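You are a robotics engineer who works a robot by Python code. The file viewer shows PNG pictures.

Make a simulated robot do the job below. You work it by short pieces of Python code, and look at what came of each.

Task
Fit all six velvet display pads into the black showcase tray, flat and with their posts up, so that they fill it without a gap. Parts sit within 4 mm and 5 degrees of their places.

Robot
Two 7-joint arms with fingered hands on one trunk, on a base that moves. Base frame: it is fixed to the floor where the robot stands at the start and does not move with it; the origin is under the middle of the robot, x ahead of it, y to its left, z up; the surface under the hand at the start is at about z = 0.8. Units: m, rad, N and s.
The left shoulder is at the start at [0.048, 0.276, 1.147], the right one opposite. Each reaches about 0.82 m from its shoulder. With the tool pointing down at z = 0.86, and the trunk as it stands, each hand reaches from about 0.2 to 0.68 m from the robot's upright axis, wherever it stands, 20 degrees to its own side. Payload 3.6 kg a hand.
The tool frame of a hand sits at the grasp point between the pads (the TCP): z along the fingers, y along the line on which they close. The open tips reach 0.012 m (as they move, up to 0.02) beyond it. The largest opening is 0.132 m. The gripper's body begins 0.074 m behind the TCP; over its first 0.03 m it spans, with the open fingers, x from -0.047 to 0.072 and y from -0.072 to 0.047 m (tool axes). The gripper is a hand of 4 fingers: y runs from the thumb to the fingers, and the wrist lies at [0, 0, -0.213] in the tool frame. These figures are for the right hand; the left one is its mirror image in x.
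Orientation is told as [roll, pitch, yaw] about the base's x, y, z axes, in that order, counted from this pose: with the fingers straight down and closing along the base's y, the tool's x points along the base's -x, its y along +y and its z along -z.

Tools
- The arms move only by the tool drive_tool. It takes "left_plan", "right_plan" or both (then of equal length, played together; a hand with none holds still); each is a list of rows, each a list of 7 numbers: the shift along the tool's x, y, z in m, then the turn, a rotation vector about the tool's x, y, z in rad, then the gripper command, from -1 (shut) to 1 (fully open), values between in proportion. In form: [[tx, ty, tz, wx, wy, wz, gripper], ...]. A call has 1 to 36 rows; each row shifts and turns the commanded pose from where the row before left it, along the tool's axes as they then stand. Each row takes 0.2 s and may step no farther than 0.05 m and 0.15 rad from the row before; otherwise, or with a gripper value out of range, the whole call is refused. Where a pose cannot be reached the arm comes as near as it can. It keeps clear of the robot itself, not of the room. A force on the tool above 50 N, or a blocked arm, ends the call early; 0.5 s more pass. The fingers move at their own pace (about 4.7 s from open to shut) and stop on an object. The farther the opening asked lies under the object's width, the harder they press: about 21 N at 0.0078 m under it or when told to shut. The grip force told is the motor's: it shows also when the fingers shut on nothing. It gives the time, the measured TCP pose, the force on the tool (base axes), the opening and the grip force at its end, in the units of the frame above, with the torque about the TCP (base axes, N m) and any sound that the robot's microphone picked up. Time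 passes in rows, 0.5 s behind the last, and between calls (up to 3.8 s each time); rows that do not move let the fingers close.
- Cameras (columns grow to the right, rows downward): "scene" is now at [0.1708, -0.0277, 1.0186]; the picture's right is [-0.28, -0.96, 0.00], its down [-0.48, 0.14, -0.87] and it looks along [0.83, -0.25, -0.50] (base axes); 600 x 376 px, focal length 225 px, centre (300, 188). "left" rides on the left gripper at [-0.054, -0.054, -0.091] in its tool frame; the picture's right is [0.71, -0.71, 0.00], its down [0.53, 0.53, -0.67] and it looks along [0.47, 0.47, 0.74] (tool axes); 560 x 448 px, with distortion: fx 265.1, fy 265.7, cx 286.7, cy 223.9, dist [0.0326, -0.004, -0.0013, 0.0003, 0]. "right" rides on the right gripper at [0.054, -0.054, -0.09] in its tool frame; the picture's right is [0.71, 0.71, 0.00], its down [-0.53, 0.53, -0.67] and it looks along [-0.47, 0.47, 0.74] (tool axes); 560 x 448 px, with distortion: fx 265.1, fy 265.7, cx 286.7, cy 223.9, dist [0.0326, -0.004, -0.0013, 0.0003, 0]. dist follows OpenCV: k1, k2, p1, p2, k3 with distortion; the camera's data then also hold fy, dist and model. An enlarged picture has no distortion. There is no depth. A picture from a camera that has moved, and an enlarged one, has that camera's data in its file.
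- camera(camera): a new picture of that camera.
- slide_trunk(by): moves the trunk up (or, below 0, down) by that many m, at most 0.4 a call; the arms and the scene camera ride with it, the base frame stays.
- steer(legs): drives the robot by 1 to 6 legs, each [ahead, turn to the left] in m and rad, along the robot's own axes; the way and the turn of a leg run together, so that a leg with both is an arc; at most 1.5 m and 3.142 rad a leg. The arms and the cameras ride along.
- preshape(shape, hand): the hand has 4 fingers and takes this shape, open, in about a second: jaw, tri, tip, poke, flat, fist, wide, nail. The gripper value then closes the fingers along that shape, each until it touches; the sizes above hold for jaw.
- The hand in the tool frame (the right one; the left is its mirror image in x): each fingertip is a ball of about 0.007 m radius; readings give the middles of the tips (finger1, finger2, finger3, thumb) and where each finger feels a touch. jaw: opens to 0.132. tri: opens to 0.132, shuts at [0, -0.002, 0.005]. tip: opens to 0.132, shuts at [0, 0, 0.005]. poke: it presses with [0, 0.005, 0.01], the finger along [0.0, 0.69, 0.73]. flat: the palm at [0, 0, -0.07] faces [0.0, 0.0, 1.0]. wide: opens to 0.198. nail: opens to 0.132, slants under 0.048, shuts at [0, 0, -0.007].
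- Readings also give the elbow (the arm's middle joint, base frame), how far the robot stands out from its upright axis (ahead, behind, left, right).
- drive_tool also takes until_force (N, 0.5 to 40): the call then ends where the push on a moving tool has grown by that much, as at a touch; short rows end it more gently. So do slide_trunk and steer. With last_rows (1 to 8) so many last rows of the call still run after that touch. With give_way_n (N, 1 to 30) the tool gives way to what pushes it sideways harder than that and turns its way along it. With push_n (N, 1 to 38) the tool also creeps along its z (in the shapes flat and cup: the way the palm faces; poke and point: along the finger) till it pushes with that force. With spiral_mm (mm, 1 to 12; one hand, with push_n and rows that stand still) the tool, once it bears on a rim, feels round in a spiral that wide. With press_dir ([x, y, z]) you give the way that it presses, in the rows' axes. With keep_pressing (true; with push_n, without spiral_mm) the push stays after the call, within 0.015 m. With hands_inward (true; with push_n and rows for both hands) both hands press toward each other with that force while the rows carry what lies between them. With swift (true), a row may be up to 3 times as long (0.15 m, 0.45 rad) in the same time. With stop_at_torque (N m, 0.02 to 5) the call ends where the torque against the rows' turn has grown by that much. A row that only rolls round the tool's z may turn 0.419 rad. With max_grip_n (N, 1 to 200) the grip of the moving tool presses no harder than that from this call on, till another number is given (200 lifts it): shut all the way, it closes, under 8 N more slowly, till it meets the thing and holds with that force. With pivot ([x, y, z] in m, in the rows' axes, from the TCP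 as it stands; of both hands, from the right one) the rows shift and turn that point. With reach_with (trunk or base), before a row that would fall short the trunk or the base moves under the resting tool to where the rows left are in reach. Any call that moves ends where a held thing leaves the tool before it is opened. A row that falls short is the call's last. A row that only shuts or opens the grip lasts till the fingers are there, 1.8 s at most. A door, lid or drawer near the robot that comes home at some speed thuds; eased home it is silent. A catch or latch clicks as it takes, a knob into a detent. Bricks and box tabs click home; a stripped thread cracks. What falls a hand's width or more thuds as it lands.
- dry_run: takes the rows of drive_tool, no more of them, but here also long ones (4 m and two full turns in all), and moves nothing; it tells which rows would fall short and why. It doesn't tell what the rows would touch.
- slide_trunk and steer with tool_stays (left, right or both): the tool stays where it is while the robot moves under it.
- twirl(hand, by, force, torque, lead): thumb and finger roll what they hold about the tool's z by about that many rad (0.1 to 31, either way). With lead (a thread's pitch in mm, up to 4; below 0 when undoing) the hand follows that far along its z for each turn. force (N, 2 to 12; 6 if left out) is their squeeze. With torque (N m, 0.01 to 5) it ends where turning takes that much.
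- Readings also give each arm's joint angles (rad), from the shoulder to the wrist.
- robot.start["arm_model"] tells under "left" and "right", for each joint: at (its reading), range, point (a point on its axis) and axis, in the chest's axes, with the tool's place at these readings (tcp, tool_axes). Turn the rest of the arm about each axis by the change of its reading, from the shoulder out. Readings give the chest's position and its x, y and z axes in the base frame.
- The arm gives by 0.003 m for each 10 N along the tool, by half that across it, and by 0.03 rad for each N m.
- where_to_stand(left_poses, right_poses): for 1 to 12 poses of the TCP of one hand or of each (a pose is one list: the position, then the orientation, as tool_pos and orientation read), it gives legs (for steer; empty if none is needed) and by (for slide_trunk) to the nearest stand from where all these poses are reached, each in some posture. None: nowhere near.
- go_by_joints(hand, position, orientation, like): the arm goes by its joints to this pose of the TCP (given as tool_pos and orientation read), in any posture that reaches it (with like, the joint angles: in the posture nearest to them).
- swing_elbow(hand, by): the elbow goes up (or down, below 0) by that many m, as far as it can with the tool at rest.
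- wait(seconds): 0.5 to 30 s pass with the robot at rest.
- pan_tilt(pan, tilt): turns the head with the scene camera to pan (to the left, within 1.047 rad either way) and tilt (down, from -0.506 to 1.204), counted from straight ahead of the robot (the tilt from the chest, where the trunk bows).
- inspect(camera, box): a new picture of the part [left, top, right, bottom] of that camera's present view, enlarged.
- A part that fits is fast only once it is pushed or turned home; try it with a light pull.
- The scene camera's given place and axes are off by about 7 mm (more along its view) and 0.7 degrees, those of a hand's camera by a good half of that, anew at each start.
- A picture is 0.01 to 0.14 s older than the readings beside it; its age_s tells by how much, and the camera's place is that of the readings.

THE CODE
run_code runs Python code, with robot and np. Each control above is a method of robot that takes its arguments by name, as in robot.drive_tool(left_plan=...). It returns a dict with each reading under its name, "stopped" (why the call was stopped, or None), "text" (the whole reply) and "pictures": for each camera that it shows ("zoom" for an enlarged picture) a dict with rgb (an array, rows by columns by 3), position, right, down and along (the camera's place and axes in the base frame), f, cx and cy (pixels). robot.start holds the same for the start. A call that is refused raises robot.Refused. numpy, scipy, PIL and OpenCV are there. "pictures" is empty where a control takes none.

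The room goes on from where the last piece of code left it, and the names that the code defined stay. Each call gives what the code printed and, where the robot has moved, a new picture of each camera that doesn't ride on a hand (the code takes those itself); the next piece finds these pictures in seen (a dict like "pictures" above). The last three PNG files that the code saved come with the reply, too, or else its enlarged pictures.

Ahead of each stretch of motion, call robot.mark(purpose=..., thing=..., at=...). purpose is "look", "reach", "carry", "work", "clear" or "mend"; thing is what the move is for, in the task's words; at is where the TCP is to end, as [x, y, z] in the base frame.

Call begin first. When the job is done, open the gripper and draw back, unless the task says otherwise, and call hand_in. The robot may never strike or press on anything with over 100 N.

Request:
begin()

```text
The code runs in /workdir/runs/start0.
clock: 0.0
left_tool_pos: [0.4079, 0.0996, 1.117]
left_orientation: [0.0, 0.0, 0.0]
left_contact_force: [0.2, -0.5, 0.1]
left_wrist_torque: [0.01, -0.02, 0.01]
left_finger_gap: 0.1319
left_finger_force: 0.0
left_shape: jaw
left_fingertips: [[-0.073, -0.0003, 0.0054], [-0.0002, 0.0723, 0.005], [0.0728, -0.0003, 0.0045], [0.0007, -0.0733, 0.0051]]
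left_joint angles: [1.759, 0.749, -0.997, 1.702, -1.255, 1.881, -0.159]
left_elbow: [0.3341, 0.3639, 1.2344]
right_tool_pos: [0.4308, -0.2191, 1.1097]
right_orientation: [-0.001, 0.0, -0.001]
right_contact_force: [0.1, 1.5, 0.1]
right_wrist_torque: [-0.03, 0.05, -0.01]
right_finger_gap: 0.1317
right_finger_force: 0.1
right_shape: jaw
right_fingertips: [[0.0721, -0.0004, 0.0051], [-0.0002, 0.0721, 0.0048], [-0.0714, -0.0005, 0.0045], [-0.0001, -0.0735, 0.0053]]
right_joint angles: [1.557, 1.004, -0.848, 1.766, -1.312, 1.983, 2.747]
right_elbow: [0.3056, -0.4481, 1.1991]
trunk travel left (down, up): [-0.401, 0.275]
robot x, y, heading: [-0.0029, -0.0005, 0.001]
stands out: [0.511, 0.254, 0.429, 0.522]
chest position: [0.0086, 0.0005, 1.1247]
chest axes: [[0.9993, 0.0, -0.0385], [0.0, 1.0, 0.0], [0.0385, 0.0, 0.9993]]
head pan, tilt: [-0.288, 0.524]
at 0 s; pictures: scene
```

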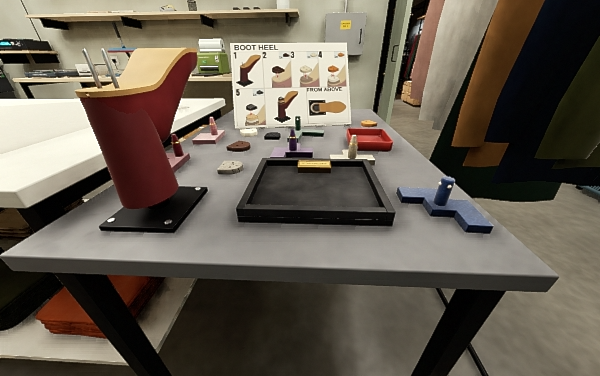

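```python
from PIL import Image
import json
def save(p,name,scale=1):
    im=Image.fromarray(np.asarray(p['rgb']).astype(np.uint8))
    if scale!=1: im=im.resize((int(im.width*scale),int(im.height*scale)),Image.LANCZOS)
    im.save(name)
def meta(p): return {k:v for k,v in p.items() if k!='rgb'}
print(robot.start.keys())
s0=robot.start['pictures']['scene']; print(meta(s0))
z=robot.inspect(camera='scene',box=[150,90,510,250]); z0=z['pictures']['zoom']; print(meta(z0), z0['rgb'].shape); save(z0,'z0.png')
l0=robot.camera(camera='left')['pictures']['left']; r0=robot.camera(camera='right')['pictures']['right']
print(meta(l0),meta(r0))
save(l0,'l0.png',2); save(r0,'r0.png',2)
print(robot.start['arm_model'])
```

```text
dict_keys(['stopped', 'text', 'clock', 'left_tool_pos', 'left_orientation', 'left_contact_force', 'left_wrist_torque', 'left_finger_gap', 'left_finger_force', 'left_shape', 'left_fingertips', 'left_joint angles', 'left_elbow', 'right_tool_pos', 'right_orientation', 'right_contact_force', 'right_wrist_torque', 'right_finger_gap', 'right_finger_force', 'right_shape', 'right_fingertips', 'right_joint angles', 'right_elbow', 'trunk travel left (down, up)', 'robot x, y, heading', 'stands out', 'chest position', 'chest axes', 'head pan, tilt', 'pictures', 'arm_model'])
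{'position': array([ 0.1708, -0.0277,  1.0186]), 'right': array([-2.842e-01, -9.588e-01,  3.000e-04]), 'down': array([-0.4801,  0.1421, -0.8656]), 'along': array([ 0.8299, -0.2461, -0.5007]), 'f': 224.6, 'cx': 300.0, 'cy': 188.0, 'age_s': 0.02}
{'position': array([ 0.1708, -0.0277,  1.0186]), 'right': array([-2.842e-01, -9.588e-01,  3.000e-04]), 'down': array([-0.4801,  0.1421, -0.8656]), 'along': array([ 0.8299, -0.2461, -0.5007]), 'f': 374.3, 'cx': 250.0, 'cy': 218.0, 'age_s': 0.02} (376, 600, 3)
{'position': array([0.4609, 0.0452, 1.2085]), 'right': array([-7.076e-01, -7.066e-01, -7.000e-04]), 'down': array([-0.5267,  0.5269,  0.667 ]), 'along': array([-0.471 ,  0.4724, -0.7451]), 'f': 265.1, 'cx': 286.7, 'cy': 223.9, 'fy': 265.7, 'dist': array([ 0.0326, -0.004 , -0.0013,  0.0003,  0.    ]), 'model': 'radial', 'age_s': 0.014} {'position': array([ 0.3768, -0.2731,  1.1992]), 'right': array([-7.064e-01,  7.078e-01,  5.000e-04]), 'down': array([0.5273, 0.5257, 0.6676]), 'along': array([ 0.4722,  0.4718, -0.7446]), 'f': 265.1, 'cx': 286.7, 'cy': 223.9, 'fy': 265.7, 'dist': array([ 0.0326, -0.004 , -0.0013,  0.0003,  0.    ]), 'model': 'radial', 'age_s': 0.028}
{'left': {'at': [1.75859, 0.74927, -0.99606, 1.70222, -1.25454, 1.88129, -0.159], 'range': [[-1.15192, 2.96706], [-0.40143, 2.56563], [-2.56563, 2.56563], [0.03491, 2.51327], [-2.86234, 2.86234], [-2.00713, 2.00713], [-3.00197, 3.00197]], 'point': [[0.0188, 0.2146, 0.0015], [0.0386, 0.2756, 0.0243], [0.1214, 0.3098, 0.0514], [0.322, 0.3633, 0.125], [0.3613, 0.2837, 0.1634], [0.3884, 0.0996, 0.2243], [0.3906, 0.0996, 0.1693]], 'axis': [[0.0003, -0.9553, -0.2955], [-0.1877, -0.2903, 0.9384], [-0.8846, -0.3652, -0.2899], [0.3895, -0.2371, -0.89], [-0.138, 0.9404, -0.311], [0.9866, 0.1581, 0.0402], [-0.0406, -0.0005, 0.9992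]], 'slides': [False, False, False, False, False, False, False], 'tcp': [0.397, 0.0997, 0.0116], 'tool_axes': [[-0.9992, 0.0002, -0.0406], [0.0002, 1.0, 0.0005], [0.0406, 0.0005, -0.9992]]}, 'right': {'at': [1.55683, 1.00356, -0.84806, 1.76558, -1.31266, 1.982, 2.74662], 'range': [[-1.15192, 2.96706], [-0.40143, 2.56563], [-2.56563, 2.56563], [0.03491, 2.51327], [-2.86234, 2.86234], [-2.00713, 2.00713], [-3.00197, 3.00197]], 'point': [[0.0188, -0.2146, 0.0015], [0.0389, -0.2767, 0.0204], [0.1103, -0.3349, 0.0374], [0.2911, -0.449, 0.0905], [0.3468, -0.3846, 0.1363], [0.4128, -0.2189, 0.2172], [0.4149, -0.2189, 0.1622]], 'axis': [[-0.0003, -0.9553, 0.2955], [-0.0131, -0.2955, -0.9553], [0.7622, -0.6212, 0.1818], [-0.4182, -0.2584, 0.8708], [0.3371, 0.8461, 0.413], [-0.9223, 0.3848, -0.0356], [0.0385, 0.0, -0.9993]], 'slides': [False, False, False, False, False, False, False], 'tcp': [0.421, -0.2189, 0.0044], 'tool_axes': [[-0.9993, 0.0001, -0.0385], [0.0001, 1.0, 0.0], [0.0385, 0.0, -0.9993]]}}
at 0 s; pictures: z0.png, l0.png, r0.png
```

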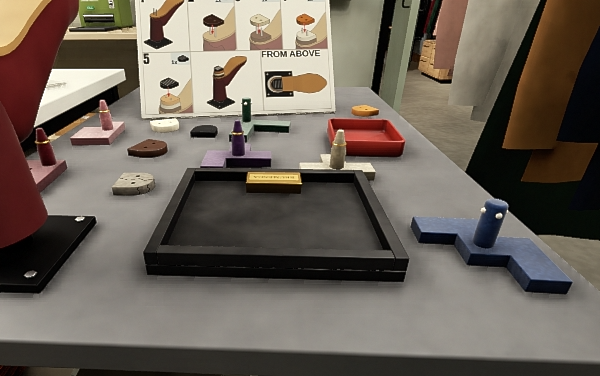

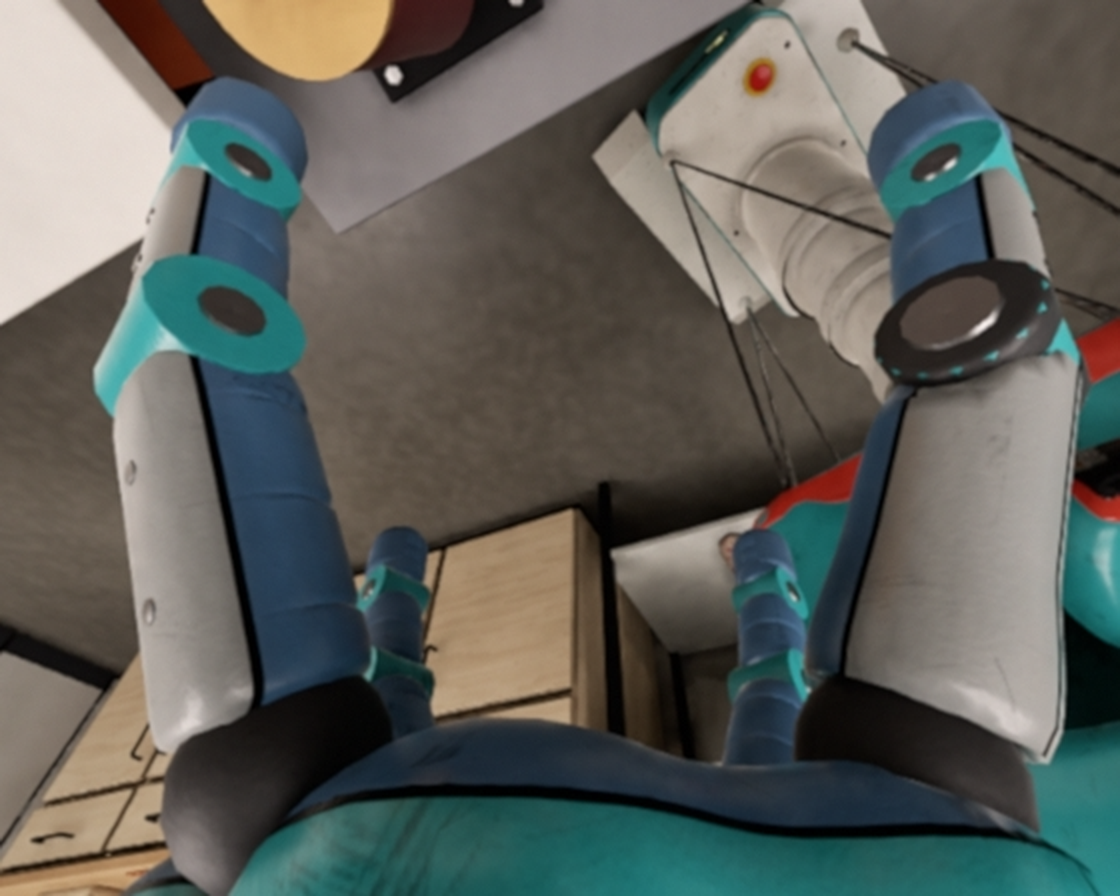

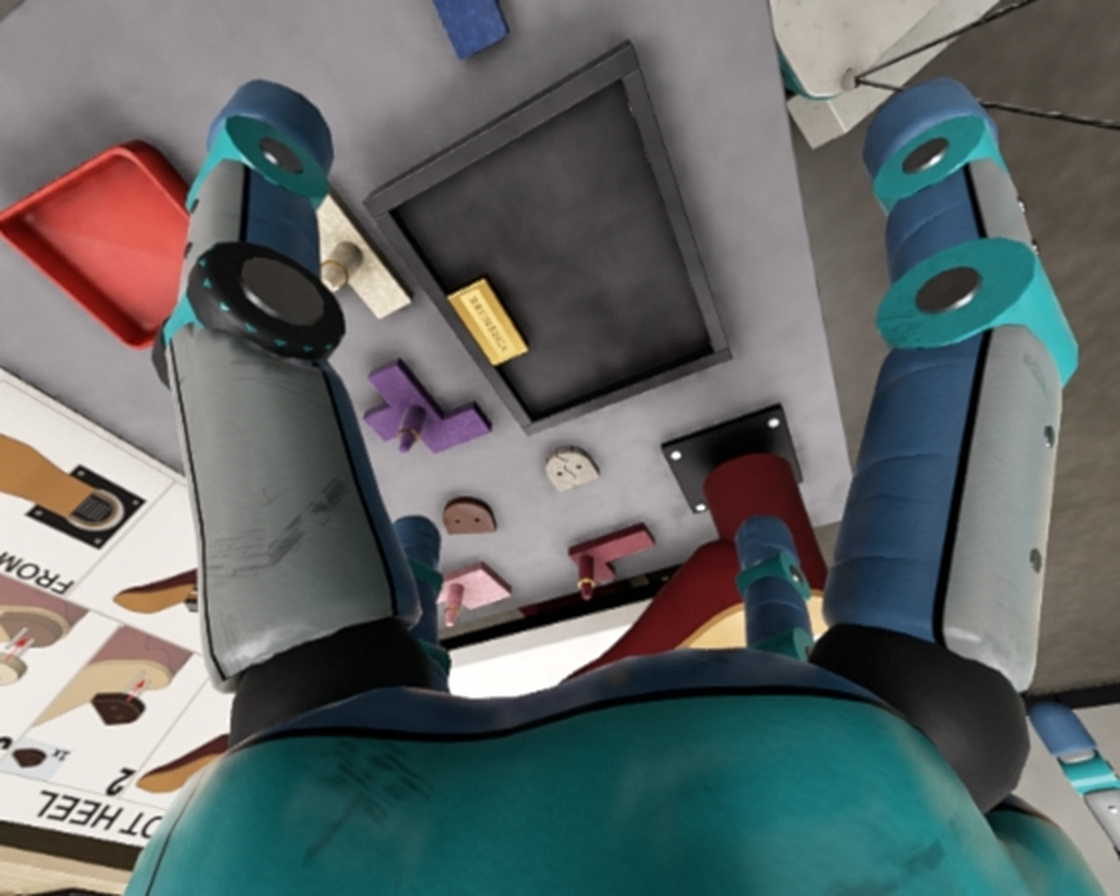

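```python
import cv2
def ray(p,u,v):
    if 'dist' in p and p.get('dist') is not None:
        K=np.array([[p['f'],0,p['cx']],[0,p.get('fy',p['f']),p['cy']],[0,0,1]])
        x,y=cv2.undistortPoints(np.array([[[u,v]]],float),K,np.array(p['dist'],float))[0,0]
    else:
        x=(u-p['cx'])/p['f']; y=(v-p['cy'])/p.get('fy',p['f'])
    d=p['along']+x*p['right']+y*p['down']
    return d/np.linalg.norm(d)
def hit(p,u,v,z):
    d=ray(p,u,v); return p['position']+d*(z-p['position'][2])/d[2]
def proj(p,P):
    P=np.asarray(P,float); D=P-p['position']
    zc=D@p['along']; x=D@p['right']/zc; y=D@p['down']/zc
    if 'dist' in p and p.get('dist') is not None:
        k1,k2,p1,p2,k3=p['dist']; r2=x*x+y*y; s=1+k1*r2+k2*r2*r2+k3*r2**3
        x,y=x*s+2*p1*x*y+p2*(r2+2*x*x), y*s+p1*(r2+2*y*y)+2*p2*x*y
    return np.stack([p['cx']+p['f']*x,p['cy']+p.get('fy',p['f'])*y],-1)
def zoom(cam,box):
    return robot.inspect(camera=cam,box=[int(round(b)) for b in box])['pictures']['zoom']
Z={}
Z['s_tray']=zoom('scene',[225,140,405,240])
Z['s_far']=zoom('scene',[262,105,382,180])
Z['s_left']=zoom('scene',[150,105,270,180])
Z['s_blue']=zoom('scene',[385,165,505,240])
for k in Z: print(k,meta(Z[k]),Z[k]['rgb'].shape)
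save(Z['s_tray'],'a.png',2);save(Z['s_far'],'b.png',2);save(Z['s_left'],'c.png',2)
```

```text
s_tray {'position': array([ 0.1708, -0.0277,  1.0186]), 'right': array([-2.842e-01, -9.588e-01,  3.000e-04]), 'down': array([-0.4801,  0.1421, -0.8656]), 'along': array([ 0.8299, -0.2461, -0.5007]), 'f': 748.6, 'cx': 250.0, 'cy': 181.3, 'age_s': 0.02} (376, 600, 3)
s_far {'position': array([ 0.1708, -0.0277,  1.0186]), 'right': array([-2.842e-01, -9.588e-01,  3.000e-04]), 'down': array([-0.4801,  0.1421, -0.8656]), 'along': array([ 0.8299, -0.2461, -0.5007]), 'f': 1122.9, 'cx': 190.0, 'cy': 415.5, 'age_s': 0.02} (376, 600, 3)
s_left {'position': array([ 0.1708, -0.0277,  1.0186]), 'right': array([-2.842e-01, -9.588e-01,  3.000e-04]), 'down': array([-0.4801,  0.1421, -0.8656]), 'along': array([ 0.8299, -0.2461, -0.5007]), 'f': 1122.9, 'cx': 750.0, 'cy': 415.5, 'age_s': 0.02} (376, 600, 3)
s_blue {'position': array([ 0.1708, -0.0277,  1.0186]), 'right': array([-2.842e-01, -9.588e-01,  3.000e-04]), 'down': array([-0.4801,  0.1421, -0.8656]), 'along': array([ 0.8299, -0.2461, -0.5007]), 'f': 1122.9, 'cx': -425.0, 'cy': 115.5, 'age_s': 0.02} (376, 600, 3)
at 0 s; pictures: a.png, b.png, c.png
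```

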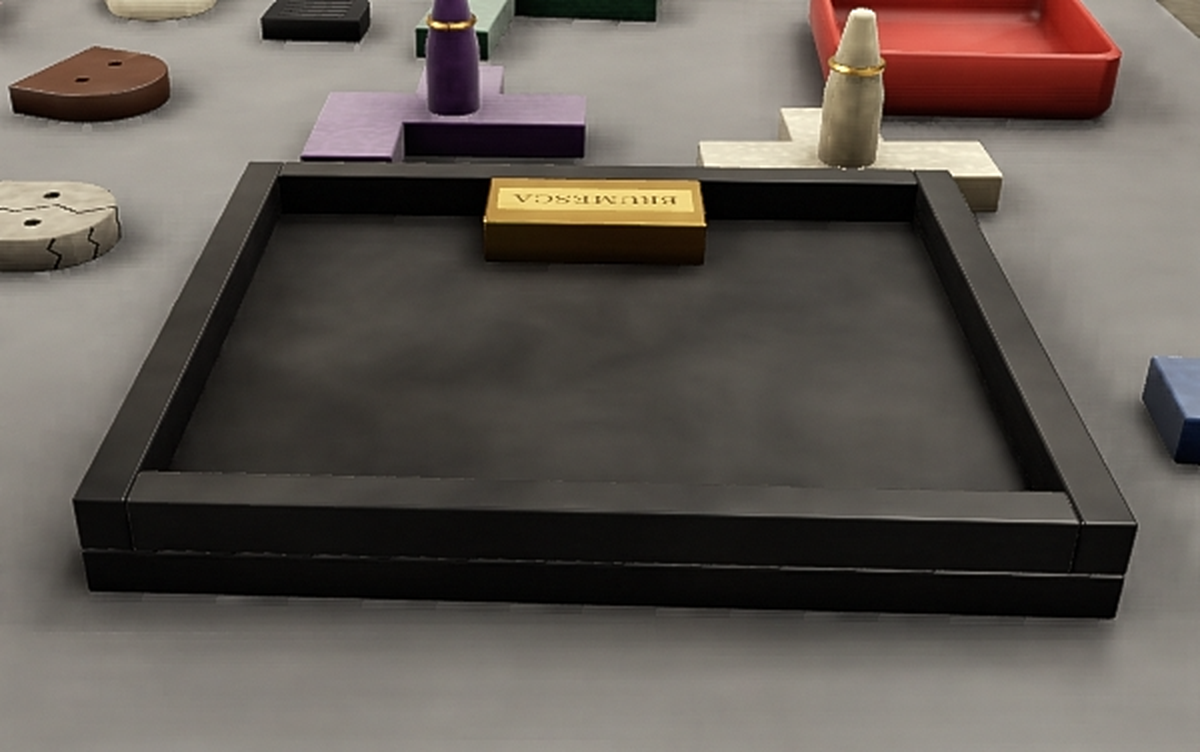

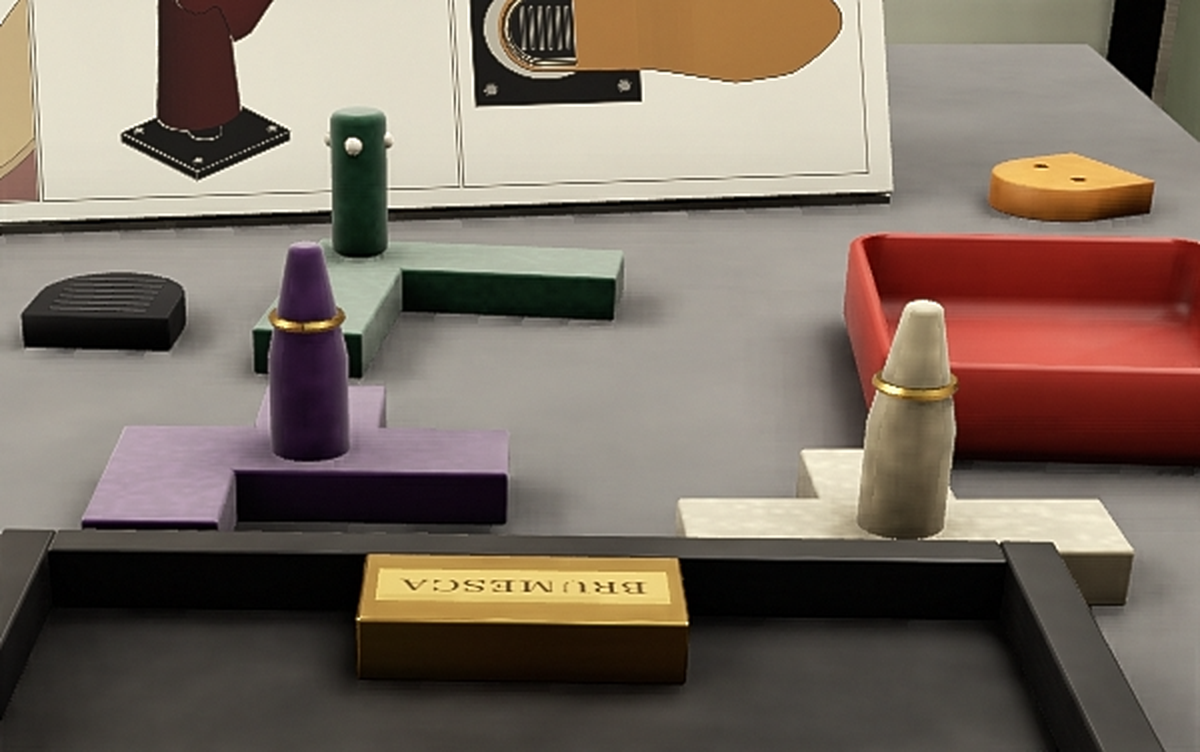

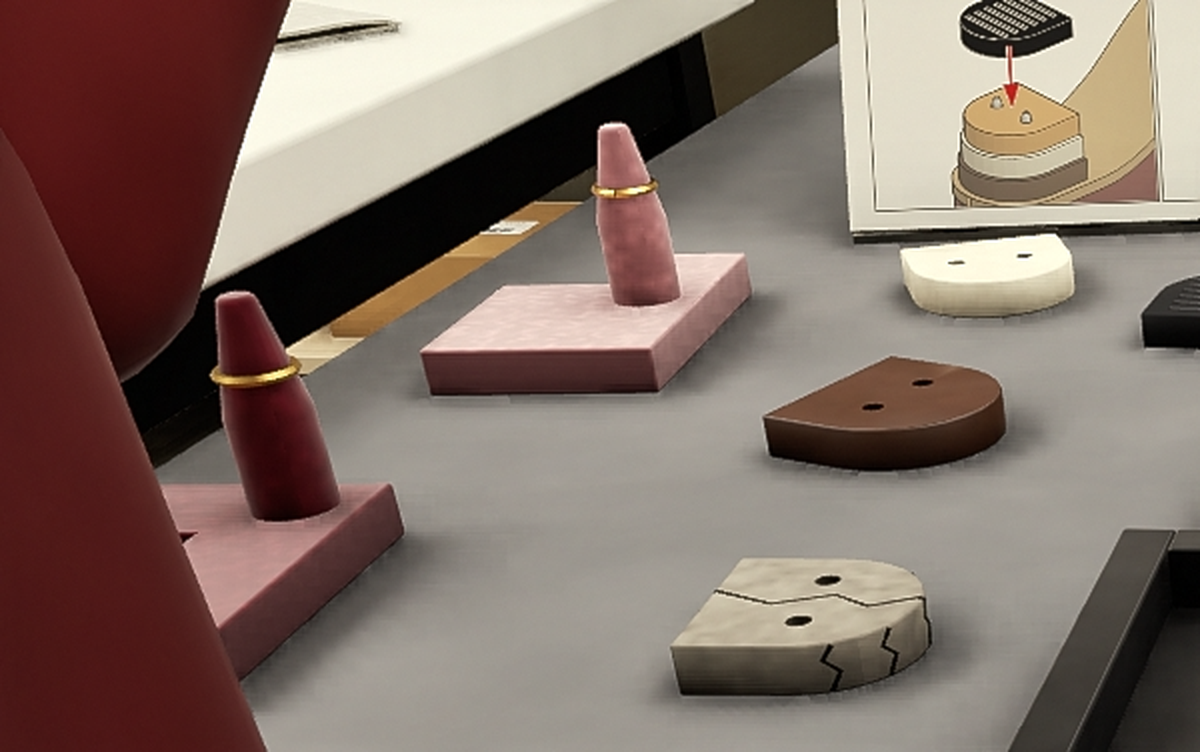

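```python
Z['r_tray']=zoom('right',[150,10,410,218+10])
Z['r_far']=zoom('right',[170,165,350,320])
Z['r_red']=zoom('right',[260,240,350,312])
Z['r_pink']=zoom('right',[195,255,285,327])
Z['r_purple']=zoom('right',[170,165,260,237])
Z['r_beige']=zoom('right',[140,92,230,164])
for k in Z: print(k,meta(Z[k]),Z[k]['rgb'].shape)
save(Z['r_tray'],'a.png',2);save(Z['r_far'],'b.png',2);save(Z['s_blue'],'c.png',2)
```

```text
s_tray {'position': array([ 0.1708, -0.0277,  1.0186]), 'right': array([-2.842e-01, -9.588e-01,  3.000e-04]), 'down': array([-0.4801,  0.1421, -0.8656]), 'along': array([ 0.8299, -0.2461, -0.5007]), 'f': 748.6, 'cx': 250.0, 'cy': 181.3, 'age_s': 0.02} (376, 600, 3)
s_far {'position': array([ 0.1708, -0.0277,  1.0186]), 'right': array([-2.842e-01, -9.588e-01,  3.000e-04]), 'down': array([-0.4801,  0.1421, -0.8656]), 'along': array([ 0.8299, -0.2461, -0.5007]), 'f': 1122.9, 'cx': 190.0, 'cy': 415.5, 'age_s': 0.02} (376, 600, 3)
s_left {'position': array([ 0.1708, -0.0277,  1.0186]), 'right': array([-2.842e-01, -9.588e-01,  3.000e-04]), 'down': array([-0.4801,  0.1421, -0.8656]), 'along': array([ 0.8299, -0.2461, -0.5007]), 'f': 1122.9, 'cx': 750.0, 'cy': 415.5, 'age_s': 0.02} (376, 600, 3)
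s_blue {'position': array([ 0.1708, -0.0277,  1.0186]), 'right': array([-2.842e-01, -9.588e-01,  3.000e-04]), 'down': array([-0.4801,  0.1421, -0.8656]), 'along': array([ 0.8299, -0.2461, -0.5007]), 'f': 1122.9, 'cx': -425.0, 'cy': 115.5, 'age_s': 0.02} (376, 600, 3)
r_tray {'position': array([ 0.3768, -0.2731,  1.1992]), 'right': array([-7.064e-01,  7.078e-01,  5.000e-04]), 'down': array([0.5273, 0.5257, 0.6676]), 'along': array([ 0.4722,  0.4718, -0.7446]), 'f': 554.5, 'cx': 293.7, 'cy': 436.7, 'age_s': 0.028} (445, 560, 3)
r_far {'position': array([ 0.3768, -0.2731,  1.1992]), 'right': array([-7.064e-01,  7.078e-01,  5.000e-04]), 'down': array([0.5273, 0.5257, 0.6676]), 'along': array([ 0.4722,  0.4718, -0.7446]), 'f': 765.9, 'cx': 356.3, 'cy': 169.2, 'age_s': 0.028} (445, 560, 3)
r_red {'position': array([ 0.3768, -0.2731,  1.1992]), 'right': array([-7.064e-01,  7.078e-01,  5.000e-04]), 'down': array([0.5273, 0.5257, 0.6676]), 'along': array([ 0.4722,  0.4718, -0.7446]), 'f': 1649.2, 'cx': 166.5, 'cy': -100.2, 'age_s': 0.028} (445, 560, 3)
r_pink {'position': array([ 0.3768, -0.2731,  1.1992]), 'right': array([-7.064e-01,  7.078e-01,  5.000e-04]), 'down': array([0.5273, 0.5257, 0.6676]), 'along': array([ 0.4722,  0.4718, -0.7446]), 'f': 1651.0, 'cx': 569.6, 'cy': -193.1, 'age_s': 0.028} (445, 560, 3)
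r_purple {'position': array([ 0.3768, -0.2731,  1.1992]), 'right': array([-7.064e-01,  7.078e-01,  5.000e-04]), 'down': array([0.5273, 0.5257, 0.6676]), 'along': array([ 0.4722,  0.4718, -0.7446]), 'f': 1647.4, 'cx': 723.1, 'cy': 364.2, 'age_s': 0.028} (445, 560, 3)
r_beige {'position': array([ 0.3768, -0.2731,  1.1992]), 'right': array([-7.064e-01,  7.078e-01,  5.000e-04]), 'down': array([0.5273, 0.5257, 0.6676]), 'along': array([ 0.4722,  0.4718, -0.7446]), 'f': 1660.4, 'cx': 910.1, 'cy': 815.0, 'age_s': 0.028} (445, 560, 3)
at 0 s; pictures: a.png, b.png, c.png
```

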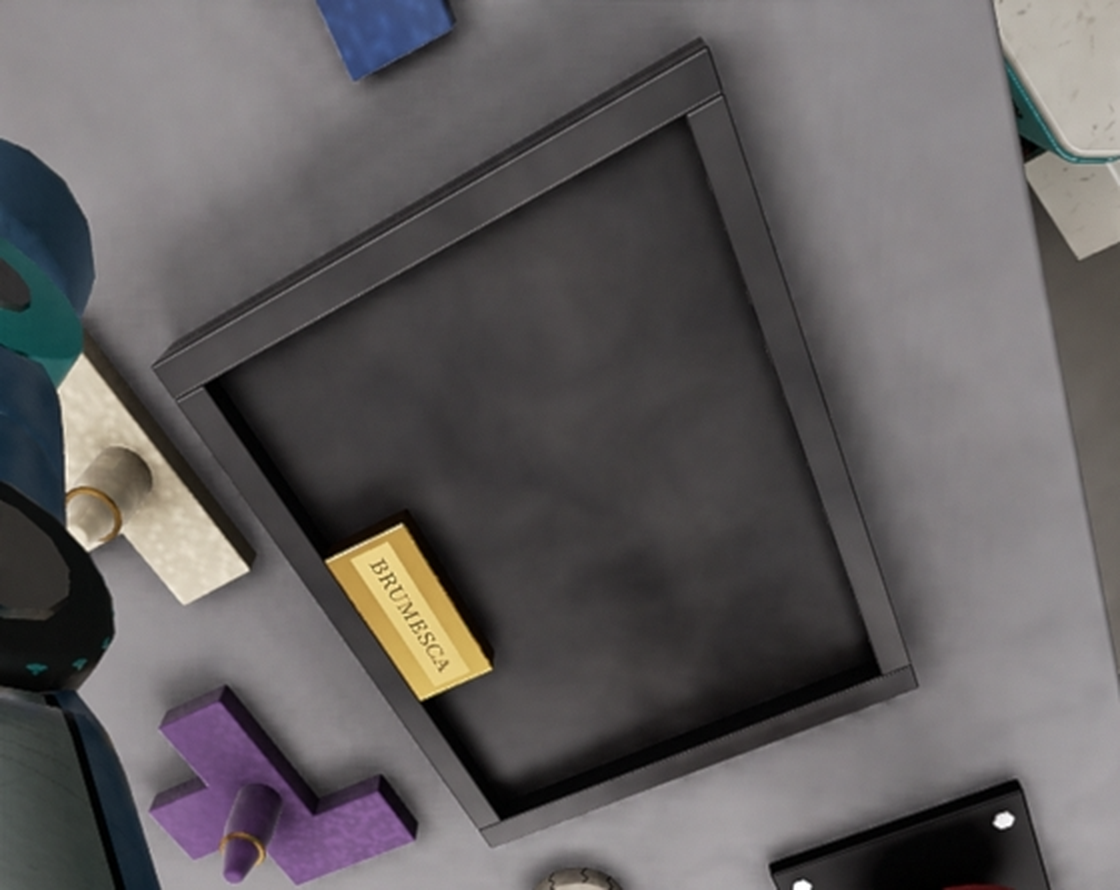

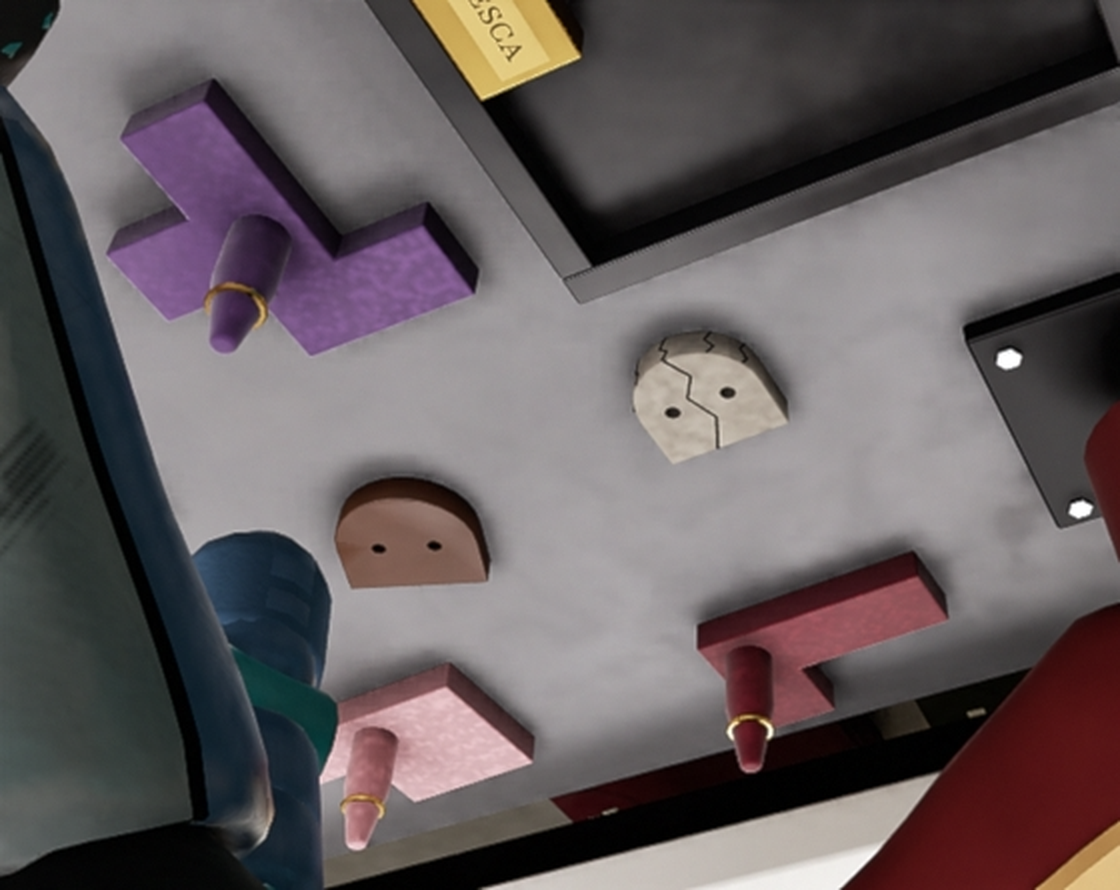

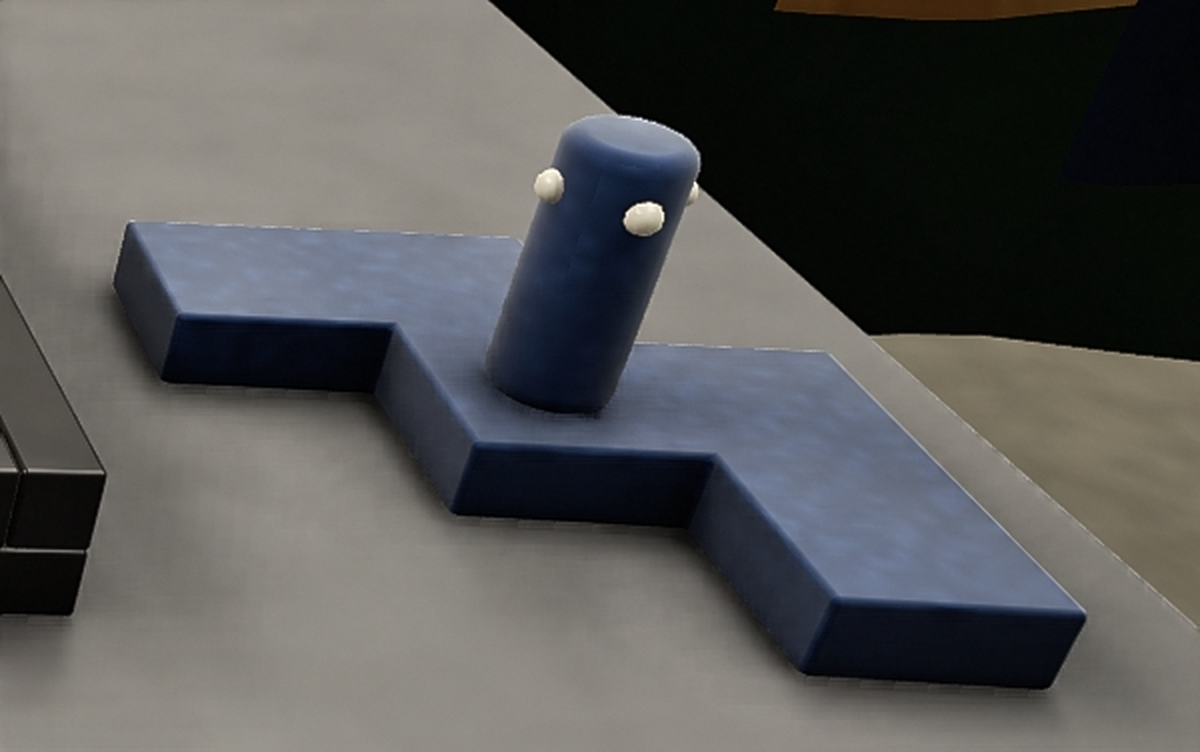

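```python
np.set_printoptions(precision=4,suppress=True,linewidth=160)
def tri(obs):
    A=np.zeros((3,3));b=np.zeros(3);L=[]
    for p,u,v in obs:
        d=ray(p,u,v);M=np.eye(3)-np.outer(d,d);A+=M;b+=M@p['position'];L.append((M,p['position']))
    X=np.linalg.solve(A,b)
    return X,[float(np.linalg.norm(M@(X-o))) for M,o in L]
pts={'oFL':((249,163),(492,847)),'oFR':((948,172),(152,369)),'oNR':((1137,524),(709,49)),'oNL':((74,498),(918,686)),
'iFL':((279,176),(499,821)),'iFR':((917,183),(204,386)),'iNR':((1068,493),(687,116)),'iNL':((139,471),(881,675)),
'pFL':((491,178),(423,700)),'pFR':((700,181),(325,561)),'pNR':((706,224),(402,522)),'pNL':((484,222),(493,670))}
T={}
for k,(a,b) in pts.items():
    X,e=tri([(Z['s_tray'],a[0]/2,a[1]/2),(Z['r_tray'],b[0]/2,b[1]/2)]);T[k]=X;print(k,X,np.round(e,4))
for a,b in [('iFL','iFR'),('iNL','iNR'),('iFL','iNL'),('iFR','iNR'),('oFL','oFR'),('oFL','oNL'),('pFL','pFR'),('pFL','pNL')]:
    d=T[a]-T[b];print(a,b,np.linalg.norm(d),np.degrees(np.arctan2(d[1],d[0])))
save(Z['r_red'],'a.png',2);save(Z['r_pink'],'b.png',2);save(Z['r_beige'],'c.png',2)
```

```text
oFL [ 0.6298 -0.0791  0.8302] [0.0007 0.0007]
oFR [ 0.5543 -0.2893  0.8331] [0.0006 0.0006]
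oNR [ 0.377  -0.2269  0.8329] [0.0009 0.0009]
oNL [ 0.4517 -0.0158  0.83  ] [0.0013 0.0013]
iFL [ 0.6167 -0.0867  0.8301] [0.0006 0.0006]
iFR [ 0.5473 -0.2745  0.8338] [0.0001 0.0001]
iNR [ 0.391  -0.2199  0.8328] [0.0009 0.0009]
iNL [ 0.459  -0.0301  0.8297] [0.0011 0.0011]
pFL [ 0.5907 -0.1497  0.8325] [0.0005 0.0005]
pFR [ 0.5697 -0.2116  0.8328] [0.0002 0.0002]
pNR [ 0.5395 -0.201   0.8326] [0.0006 0.0006]
pNL [ 0.5618 -0.1391  0.8315] [0.0004 0.0004]
iFL iFR 0.20028786319201472 69.70880885188488
iNL iNR 0.2016676371758718 70.28885098207715
iFL iNL 0.16759862123367056 -19.750185422311684
iFR iNR 0.16557891733122598 -19.26607828532629
oFL oFR 0.22335636016391736 70.24869911761296
oFL oNL 0.1889969672476043 -19.5564062861664
pFL pFR 0.06533217537049187 71.27028121155364
pFL pNL 0.030793509175471946 -20.212055931462167
at 0 s; pictures: a.png, b.png, c.png
```

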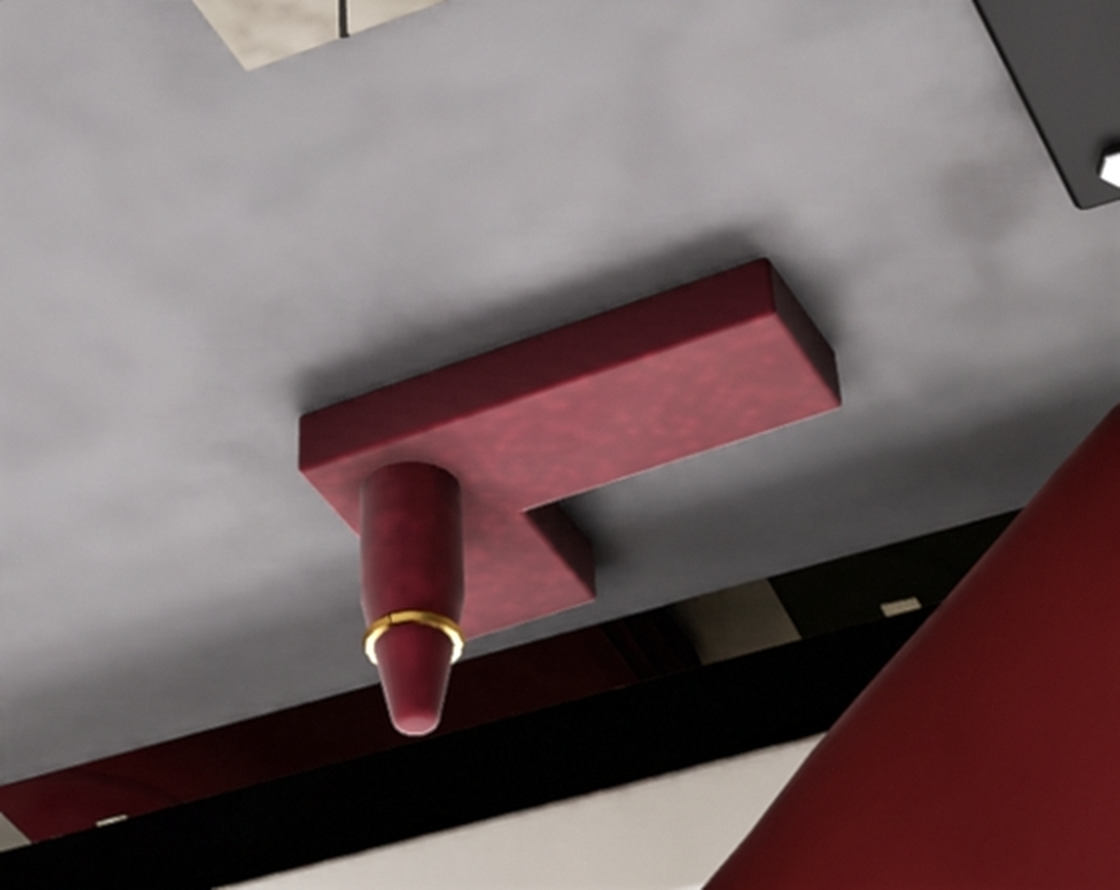

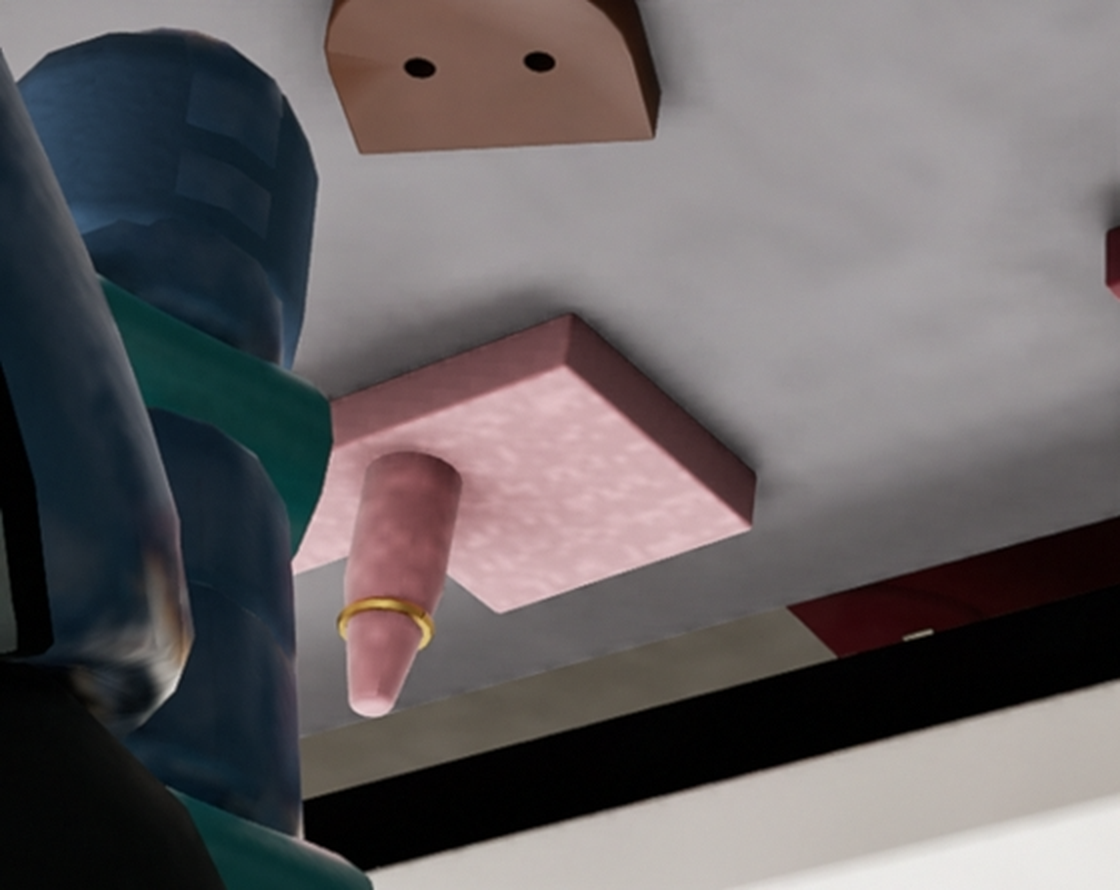

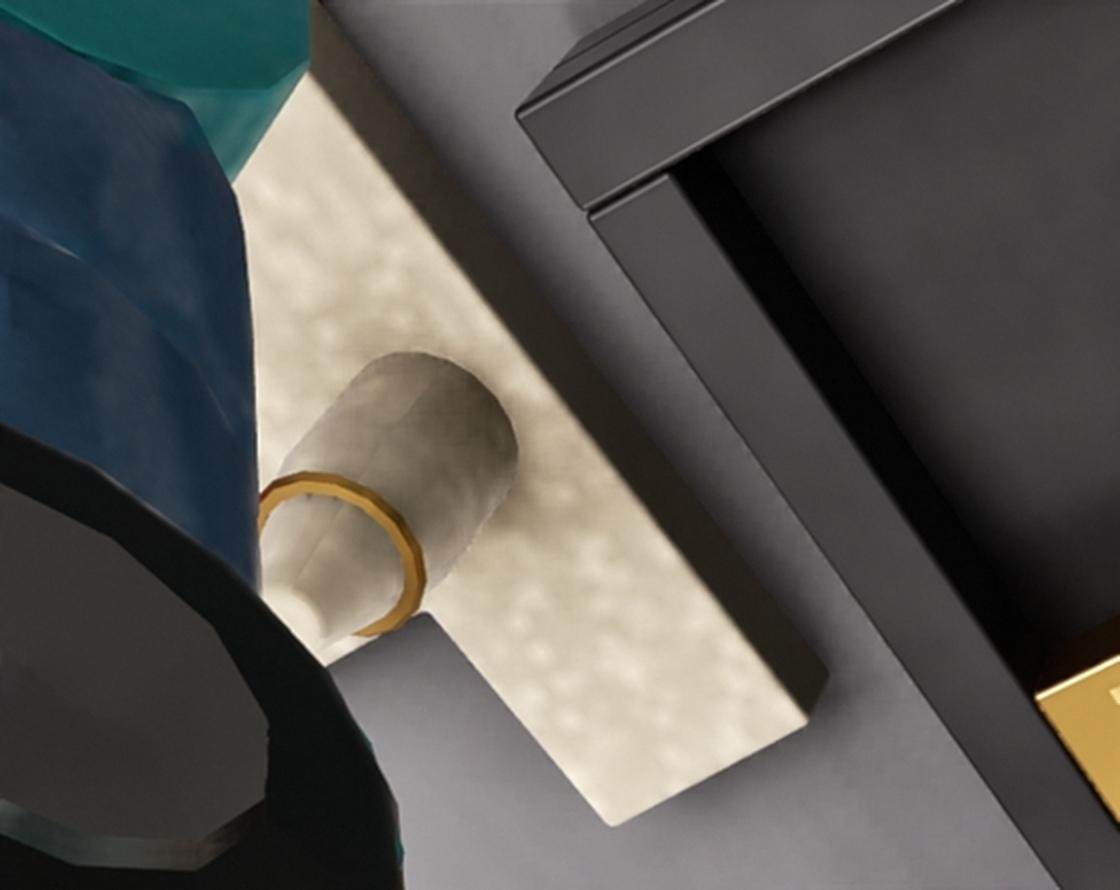

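```python
def ortho(p,z,x0,x1,y0,y1,res=0.0006):
    xs=np.arange(x1,x0,-res); ys=np.arange(y1,y0,-res)
    X,Y=np.meshgrid(xs,ys,indexing='ij'); P=np.stack([X,Y,np.full_like(X,z)],-1)
    uv=proj(p,P).astype(np.float32)
    return cv2.remap(np.asarray(p['rgb']).astype(np.uint8),uv[...,0]-0.5,uv[...,1]-0.5,cv2.INTER_LINEAR)
def mosaic(ps,*a,**k):
    o=None
    for p in ps:
        im=ortho(p,*a,**k)
        if o is None:o=im
        else:
            m=cv2.erode((im.sum(-1)>0).astype(np.uint8),np.ones((3,3)))>0;o[m]=im[m]
    return o
Image.fromarray(mosaic([s0,z0]+[Z[k] for k in Z if k[0]=='s'],0.825,0.25,0.95,-0.48,0.25,res=0.0007)).save('a.png')
Image.fromarray(mosaic([r0]+[Z[k] for k in Z if k[0]=='r'],0.825,0.25,0.95,-0.48,0.25,res=0.0007)).save('b.png')
SH={'blue':[(0,0),(1,1),(1,0),(0,-1),(-1,-1)],'purple':[(0,0),(0,1),(0,-1),(-1,1),(1,0)],'green':[(0,0),(-1,0),(-2,0),(0,-1),(0,-2)],
'beige':[(0,0),(0,1),(0,-1),(1,0)],'pink':[(0,0),(1,0),(-1,0),(0,1),(-1,1)],'red':[(0,0),(-1,0),(-2,0),(0,1)]}
def rotc(c,k):
    for _ in range(k%4): c=[(-b,a) for a,b in c]
    return c
free={(i,j) for i in range(5) for j in range(6)}-{(4,2),(4,3)}
sols=[]
def solve(fr,left,cur):
    if not left: sols.append(dict(cur));return
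    c=min(fr)
    for n in left:
        for k in range(4):
            s=rotc(SH[n],k)
            for a,b in s:
                o=(c[0]-a,c[1]-b); cs={(o[0]+p,o[1]+q) for p,q in s}
                if cs<=fr: solve(fr-cs,[m for m in left if m!=n],cur+[(n,(k,o))])
solve(free,list(SH),[])
for s in sols:
    print(s)
    g=[['##']*6 for _ in range(5)]
    for n,(k,o) in s.items():
        for p,q in rotc(SH[n],k): g[o[0]+p][o[1]+q]=n[:2].upper() if (p,q)==(0,0) else n[:2]
    for r in g[::-1]: print(' '.join(r[::-1]))
```

```text
{'pink': (3, (0, 1)), 'green': (2, (0, 3)), 'beige': (1, (2, 0)), 'red': (2, (1, 5)), 'blue': (1, (3, 1)), 'purple': (3, (3, 4))}
pu pu ## ## bl bl
re PU pu bl BL be
re pu gr bl be BE
RE re gr pi pi be
gr gr GR pi PI pi
at 0 s; pictures: a.png, b.png
```

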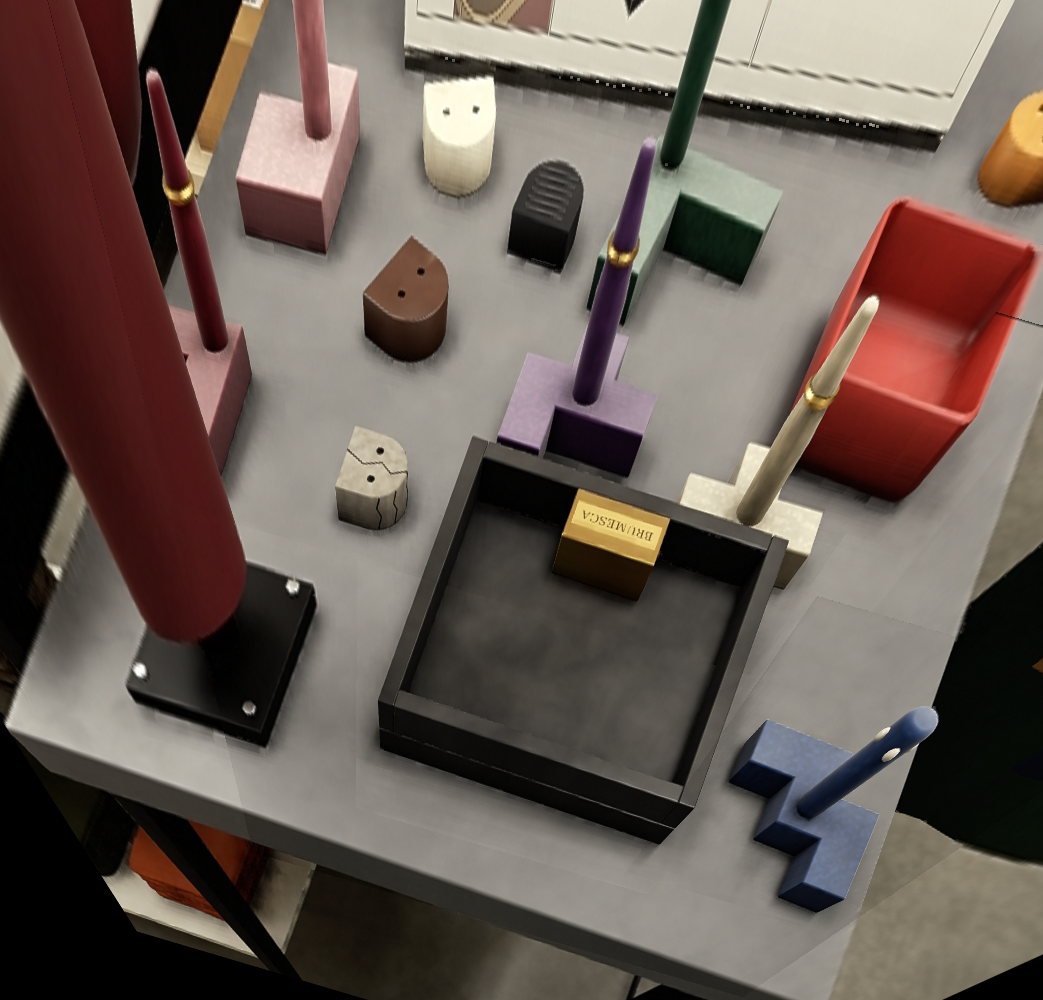

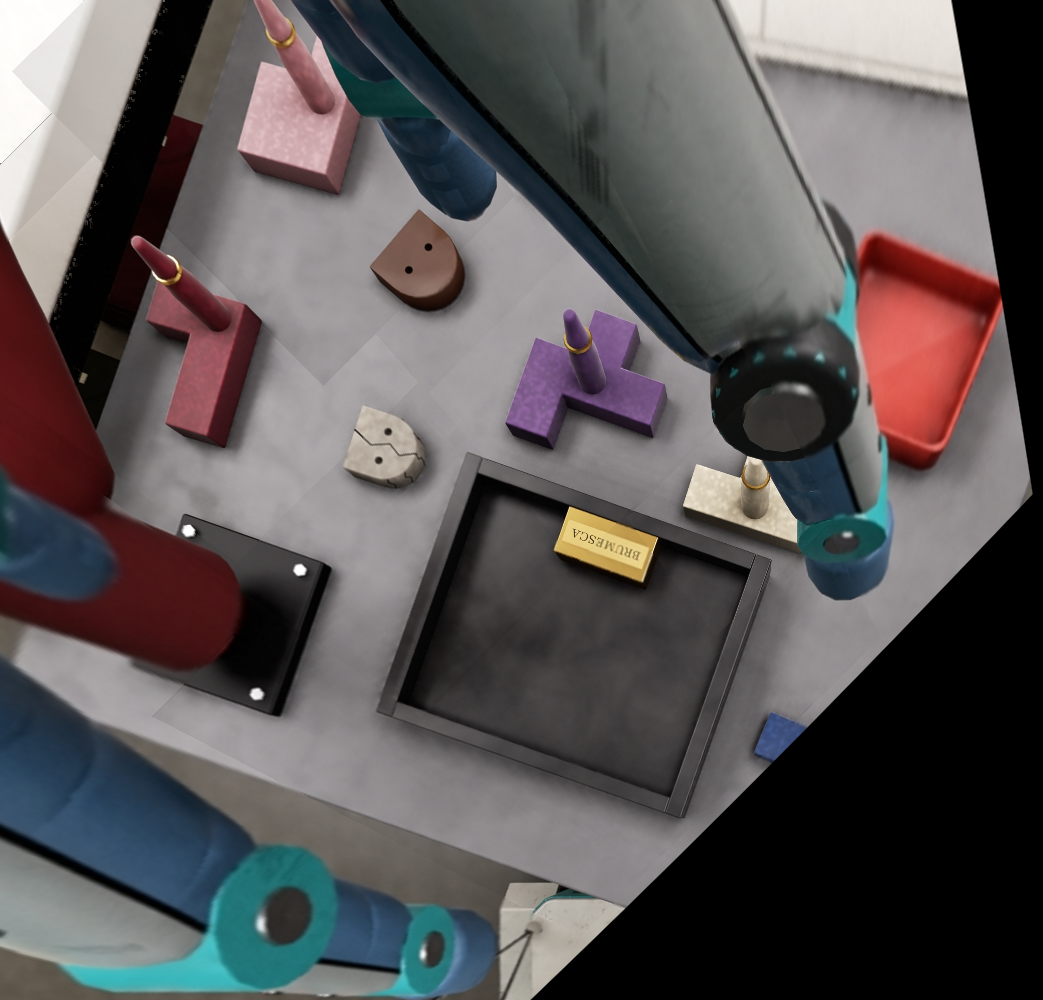

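```python
Z['l_base']=zoom('left',[280,0,480,160]); Z['l_boot']=zoom('left',[60,0,300,150]); Z['s_boot']=zoom('scene',[20,30,330,240])
save(Z['l_base'],'a.png',2);save(Z['l_boot'],'b.png',2);save(Z['s_boot'],'c.png',2)
P0={'blue':(0.385,-0.32),'purple':(0.678,-0.165),'beige':(0.595,-0.278),'green':(0.86,-0.23),'red':(0.725,0.095),'pink':(0.88,0.025),'tray':(0.5,-0.15),'trayN':(0.43,-0.17)}
for n,p in P0.items():
    for h in ('left','right'):
        r=robot.where_to_stand(**{h+'_poses':[[p[0],p[1],0.85,0,0,1.5 if h=='right' else 0]]})
        print(n,h,r['text'])
r=robot.where_to_stand(right_poses=[[p[0],p[1],0.85,0,0,2.5] for p in P0.values()]);print(r['text'])
r=robot.where_to_stand(left_poses=[[p[0],p[1],0.85,0,0,0] for p in P0.values()]);print(r['text'])
```

```text
blue left legs: [[0.0, -1.571], [0.225, 0.0], [0.0, 1.309]]
by: 0.0
blue right legs: []
by: 0.0
purple left legs: [[0.3, 0.0], [0.0, -0.262]]
by: -0.1
purple right legs: [[0.15, 0.0]]
by: -0.1
beige left legs: [[0.0, -1.571], [0.225, 0.0], [0.0, 1.047]]
by: -0.1
beige right legs: [[0.075, 0.0]]
by: 0.0
green left legs: [[0.225, 0.0], [0.0, -1.047]]
by: -0.1
green right legs: [[0.225, 0.0], [0.0, 0.524]]
by: 0.0
red left legs: [[0.15, 0.0], [0.0, -0.262]]
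by: -0.1
red right legs: [[0.0, 0.321], [0.2372, 0.0], [0.0, -0.059]]
by: 0.0
pink left legs: [[0.15, 0.0], [0.0, -1.047]]
by: 0.0
pink right legs: [[0.0, 0.321], [0.2372, 0.0], [0.0, 0.202]]
by: -0.1
tray left legs: [[0.15, 0.0], [0.0, -0.262]]
by: 0.0
tray right legs: []
by: 0.0
trayN left legs: [[0.0, -1.571], [0.075, 0.0], [0.0, 1.309]]
by: 0.0
trayN right legs: []
by: 0.0
legs: [[0.0, 0.321], [0.2372, 0.0], [0.0, 1.25]]
by: 0.0
legs: [[0.225, 0.0], [0.0, -1.047]]
by: -0.1
at 0 s; pictures: scene, a.png, b.png, c.png
```

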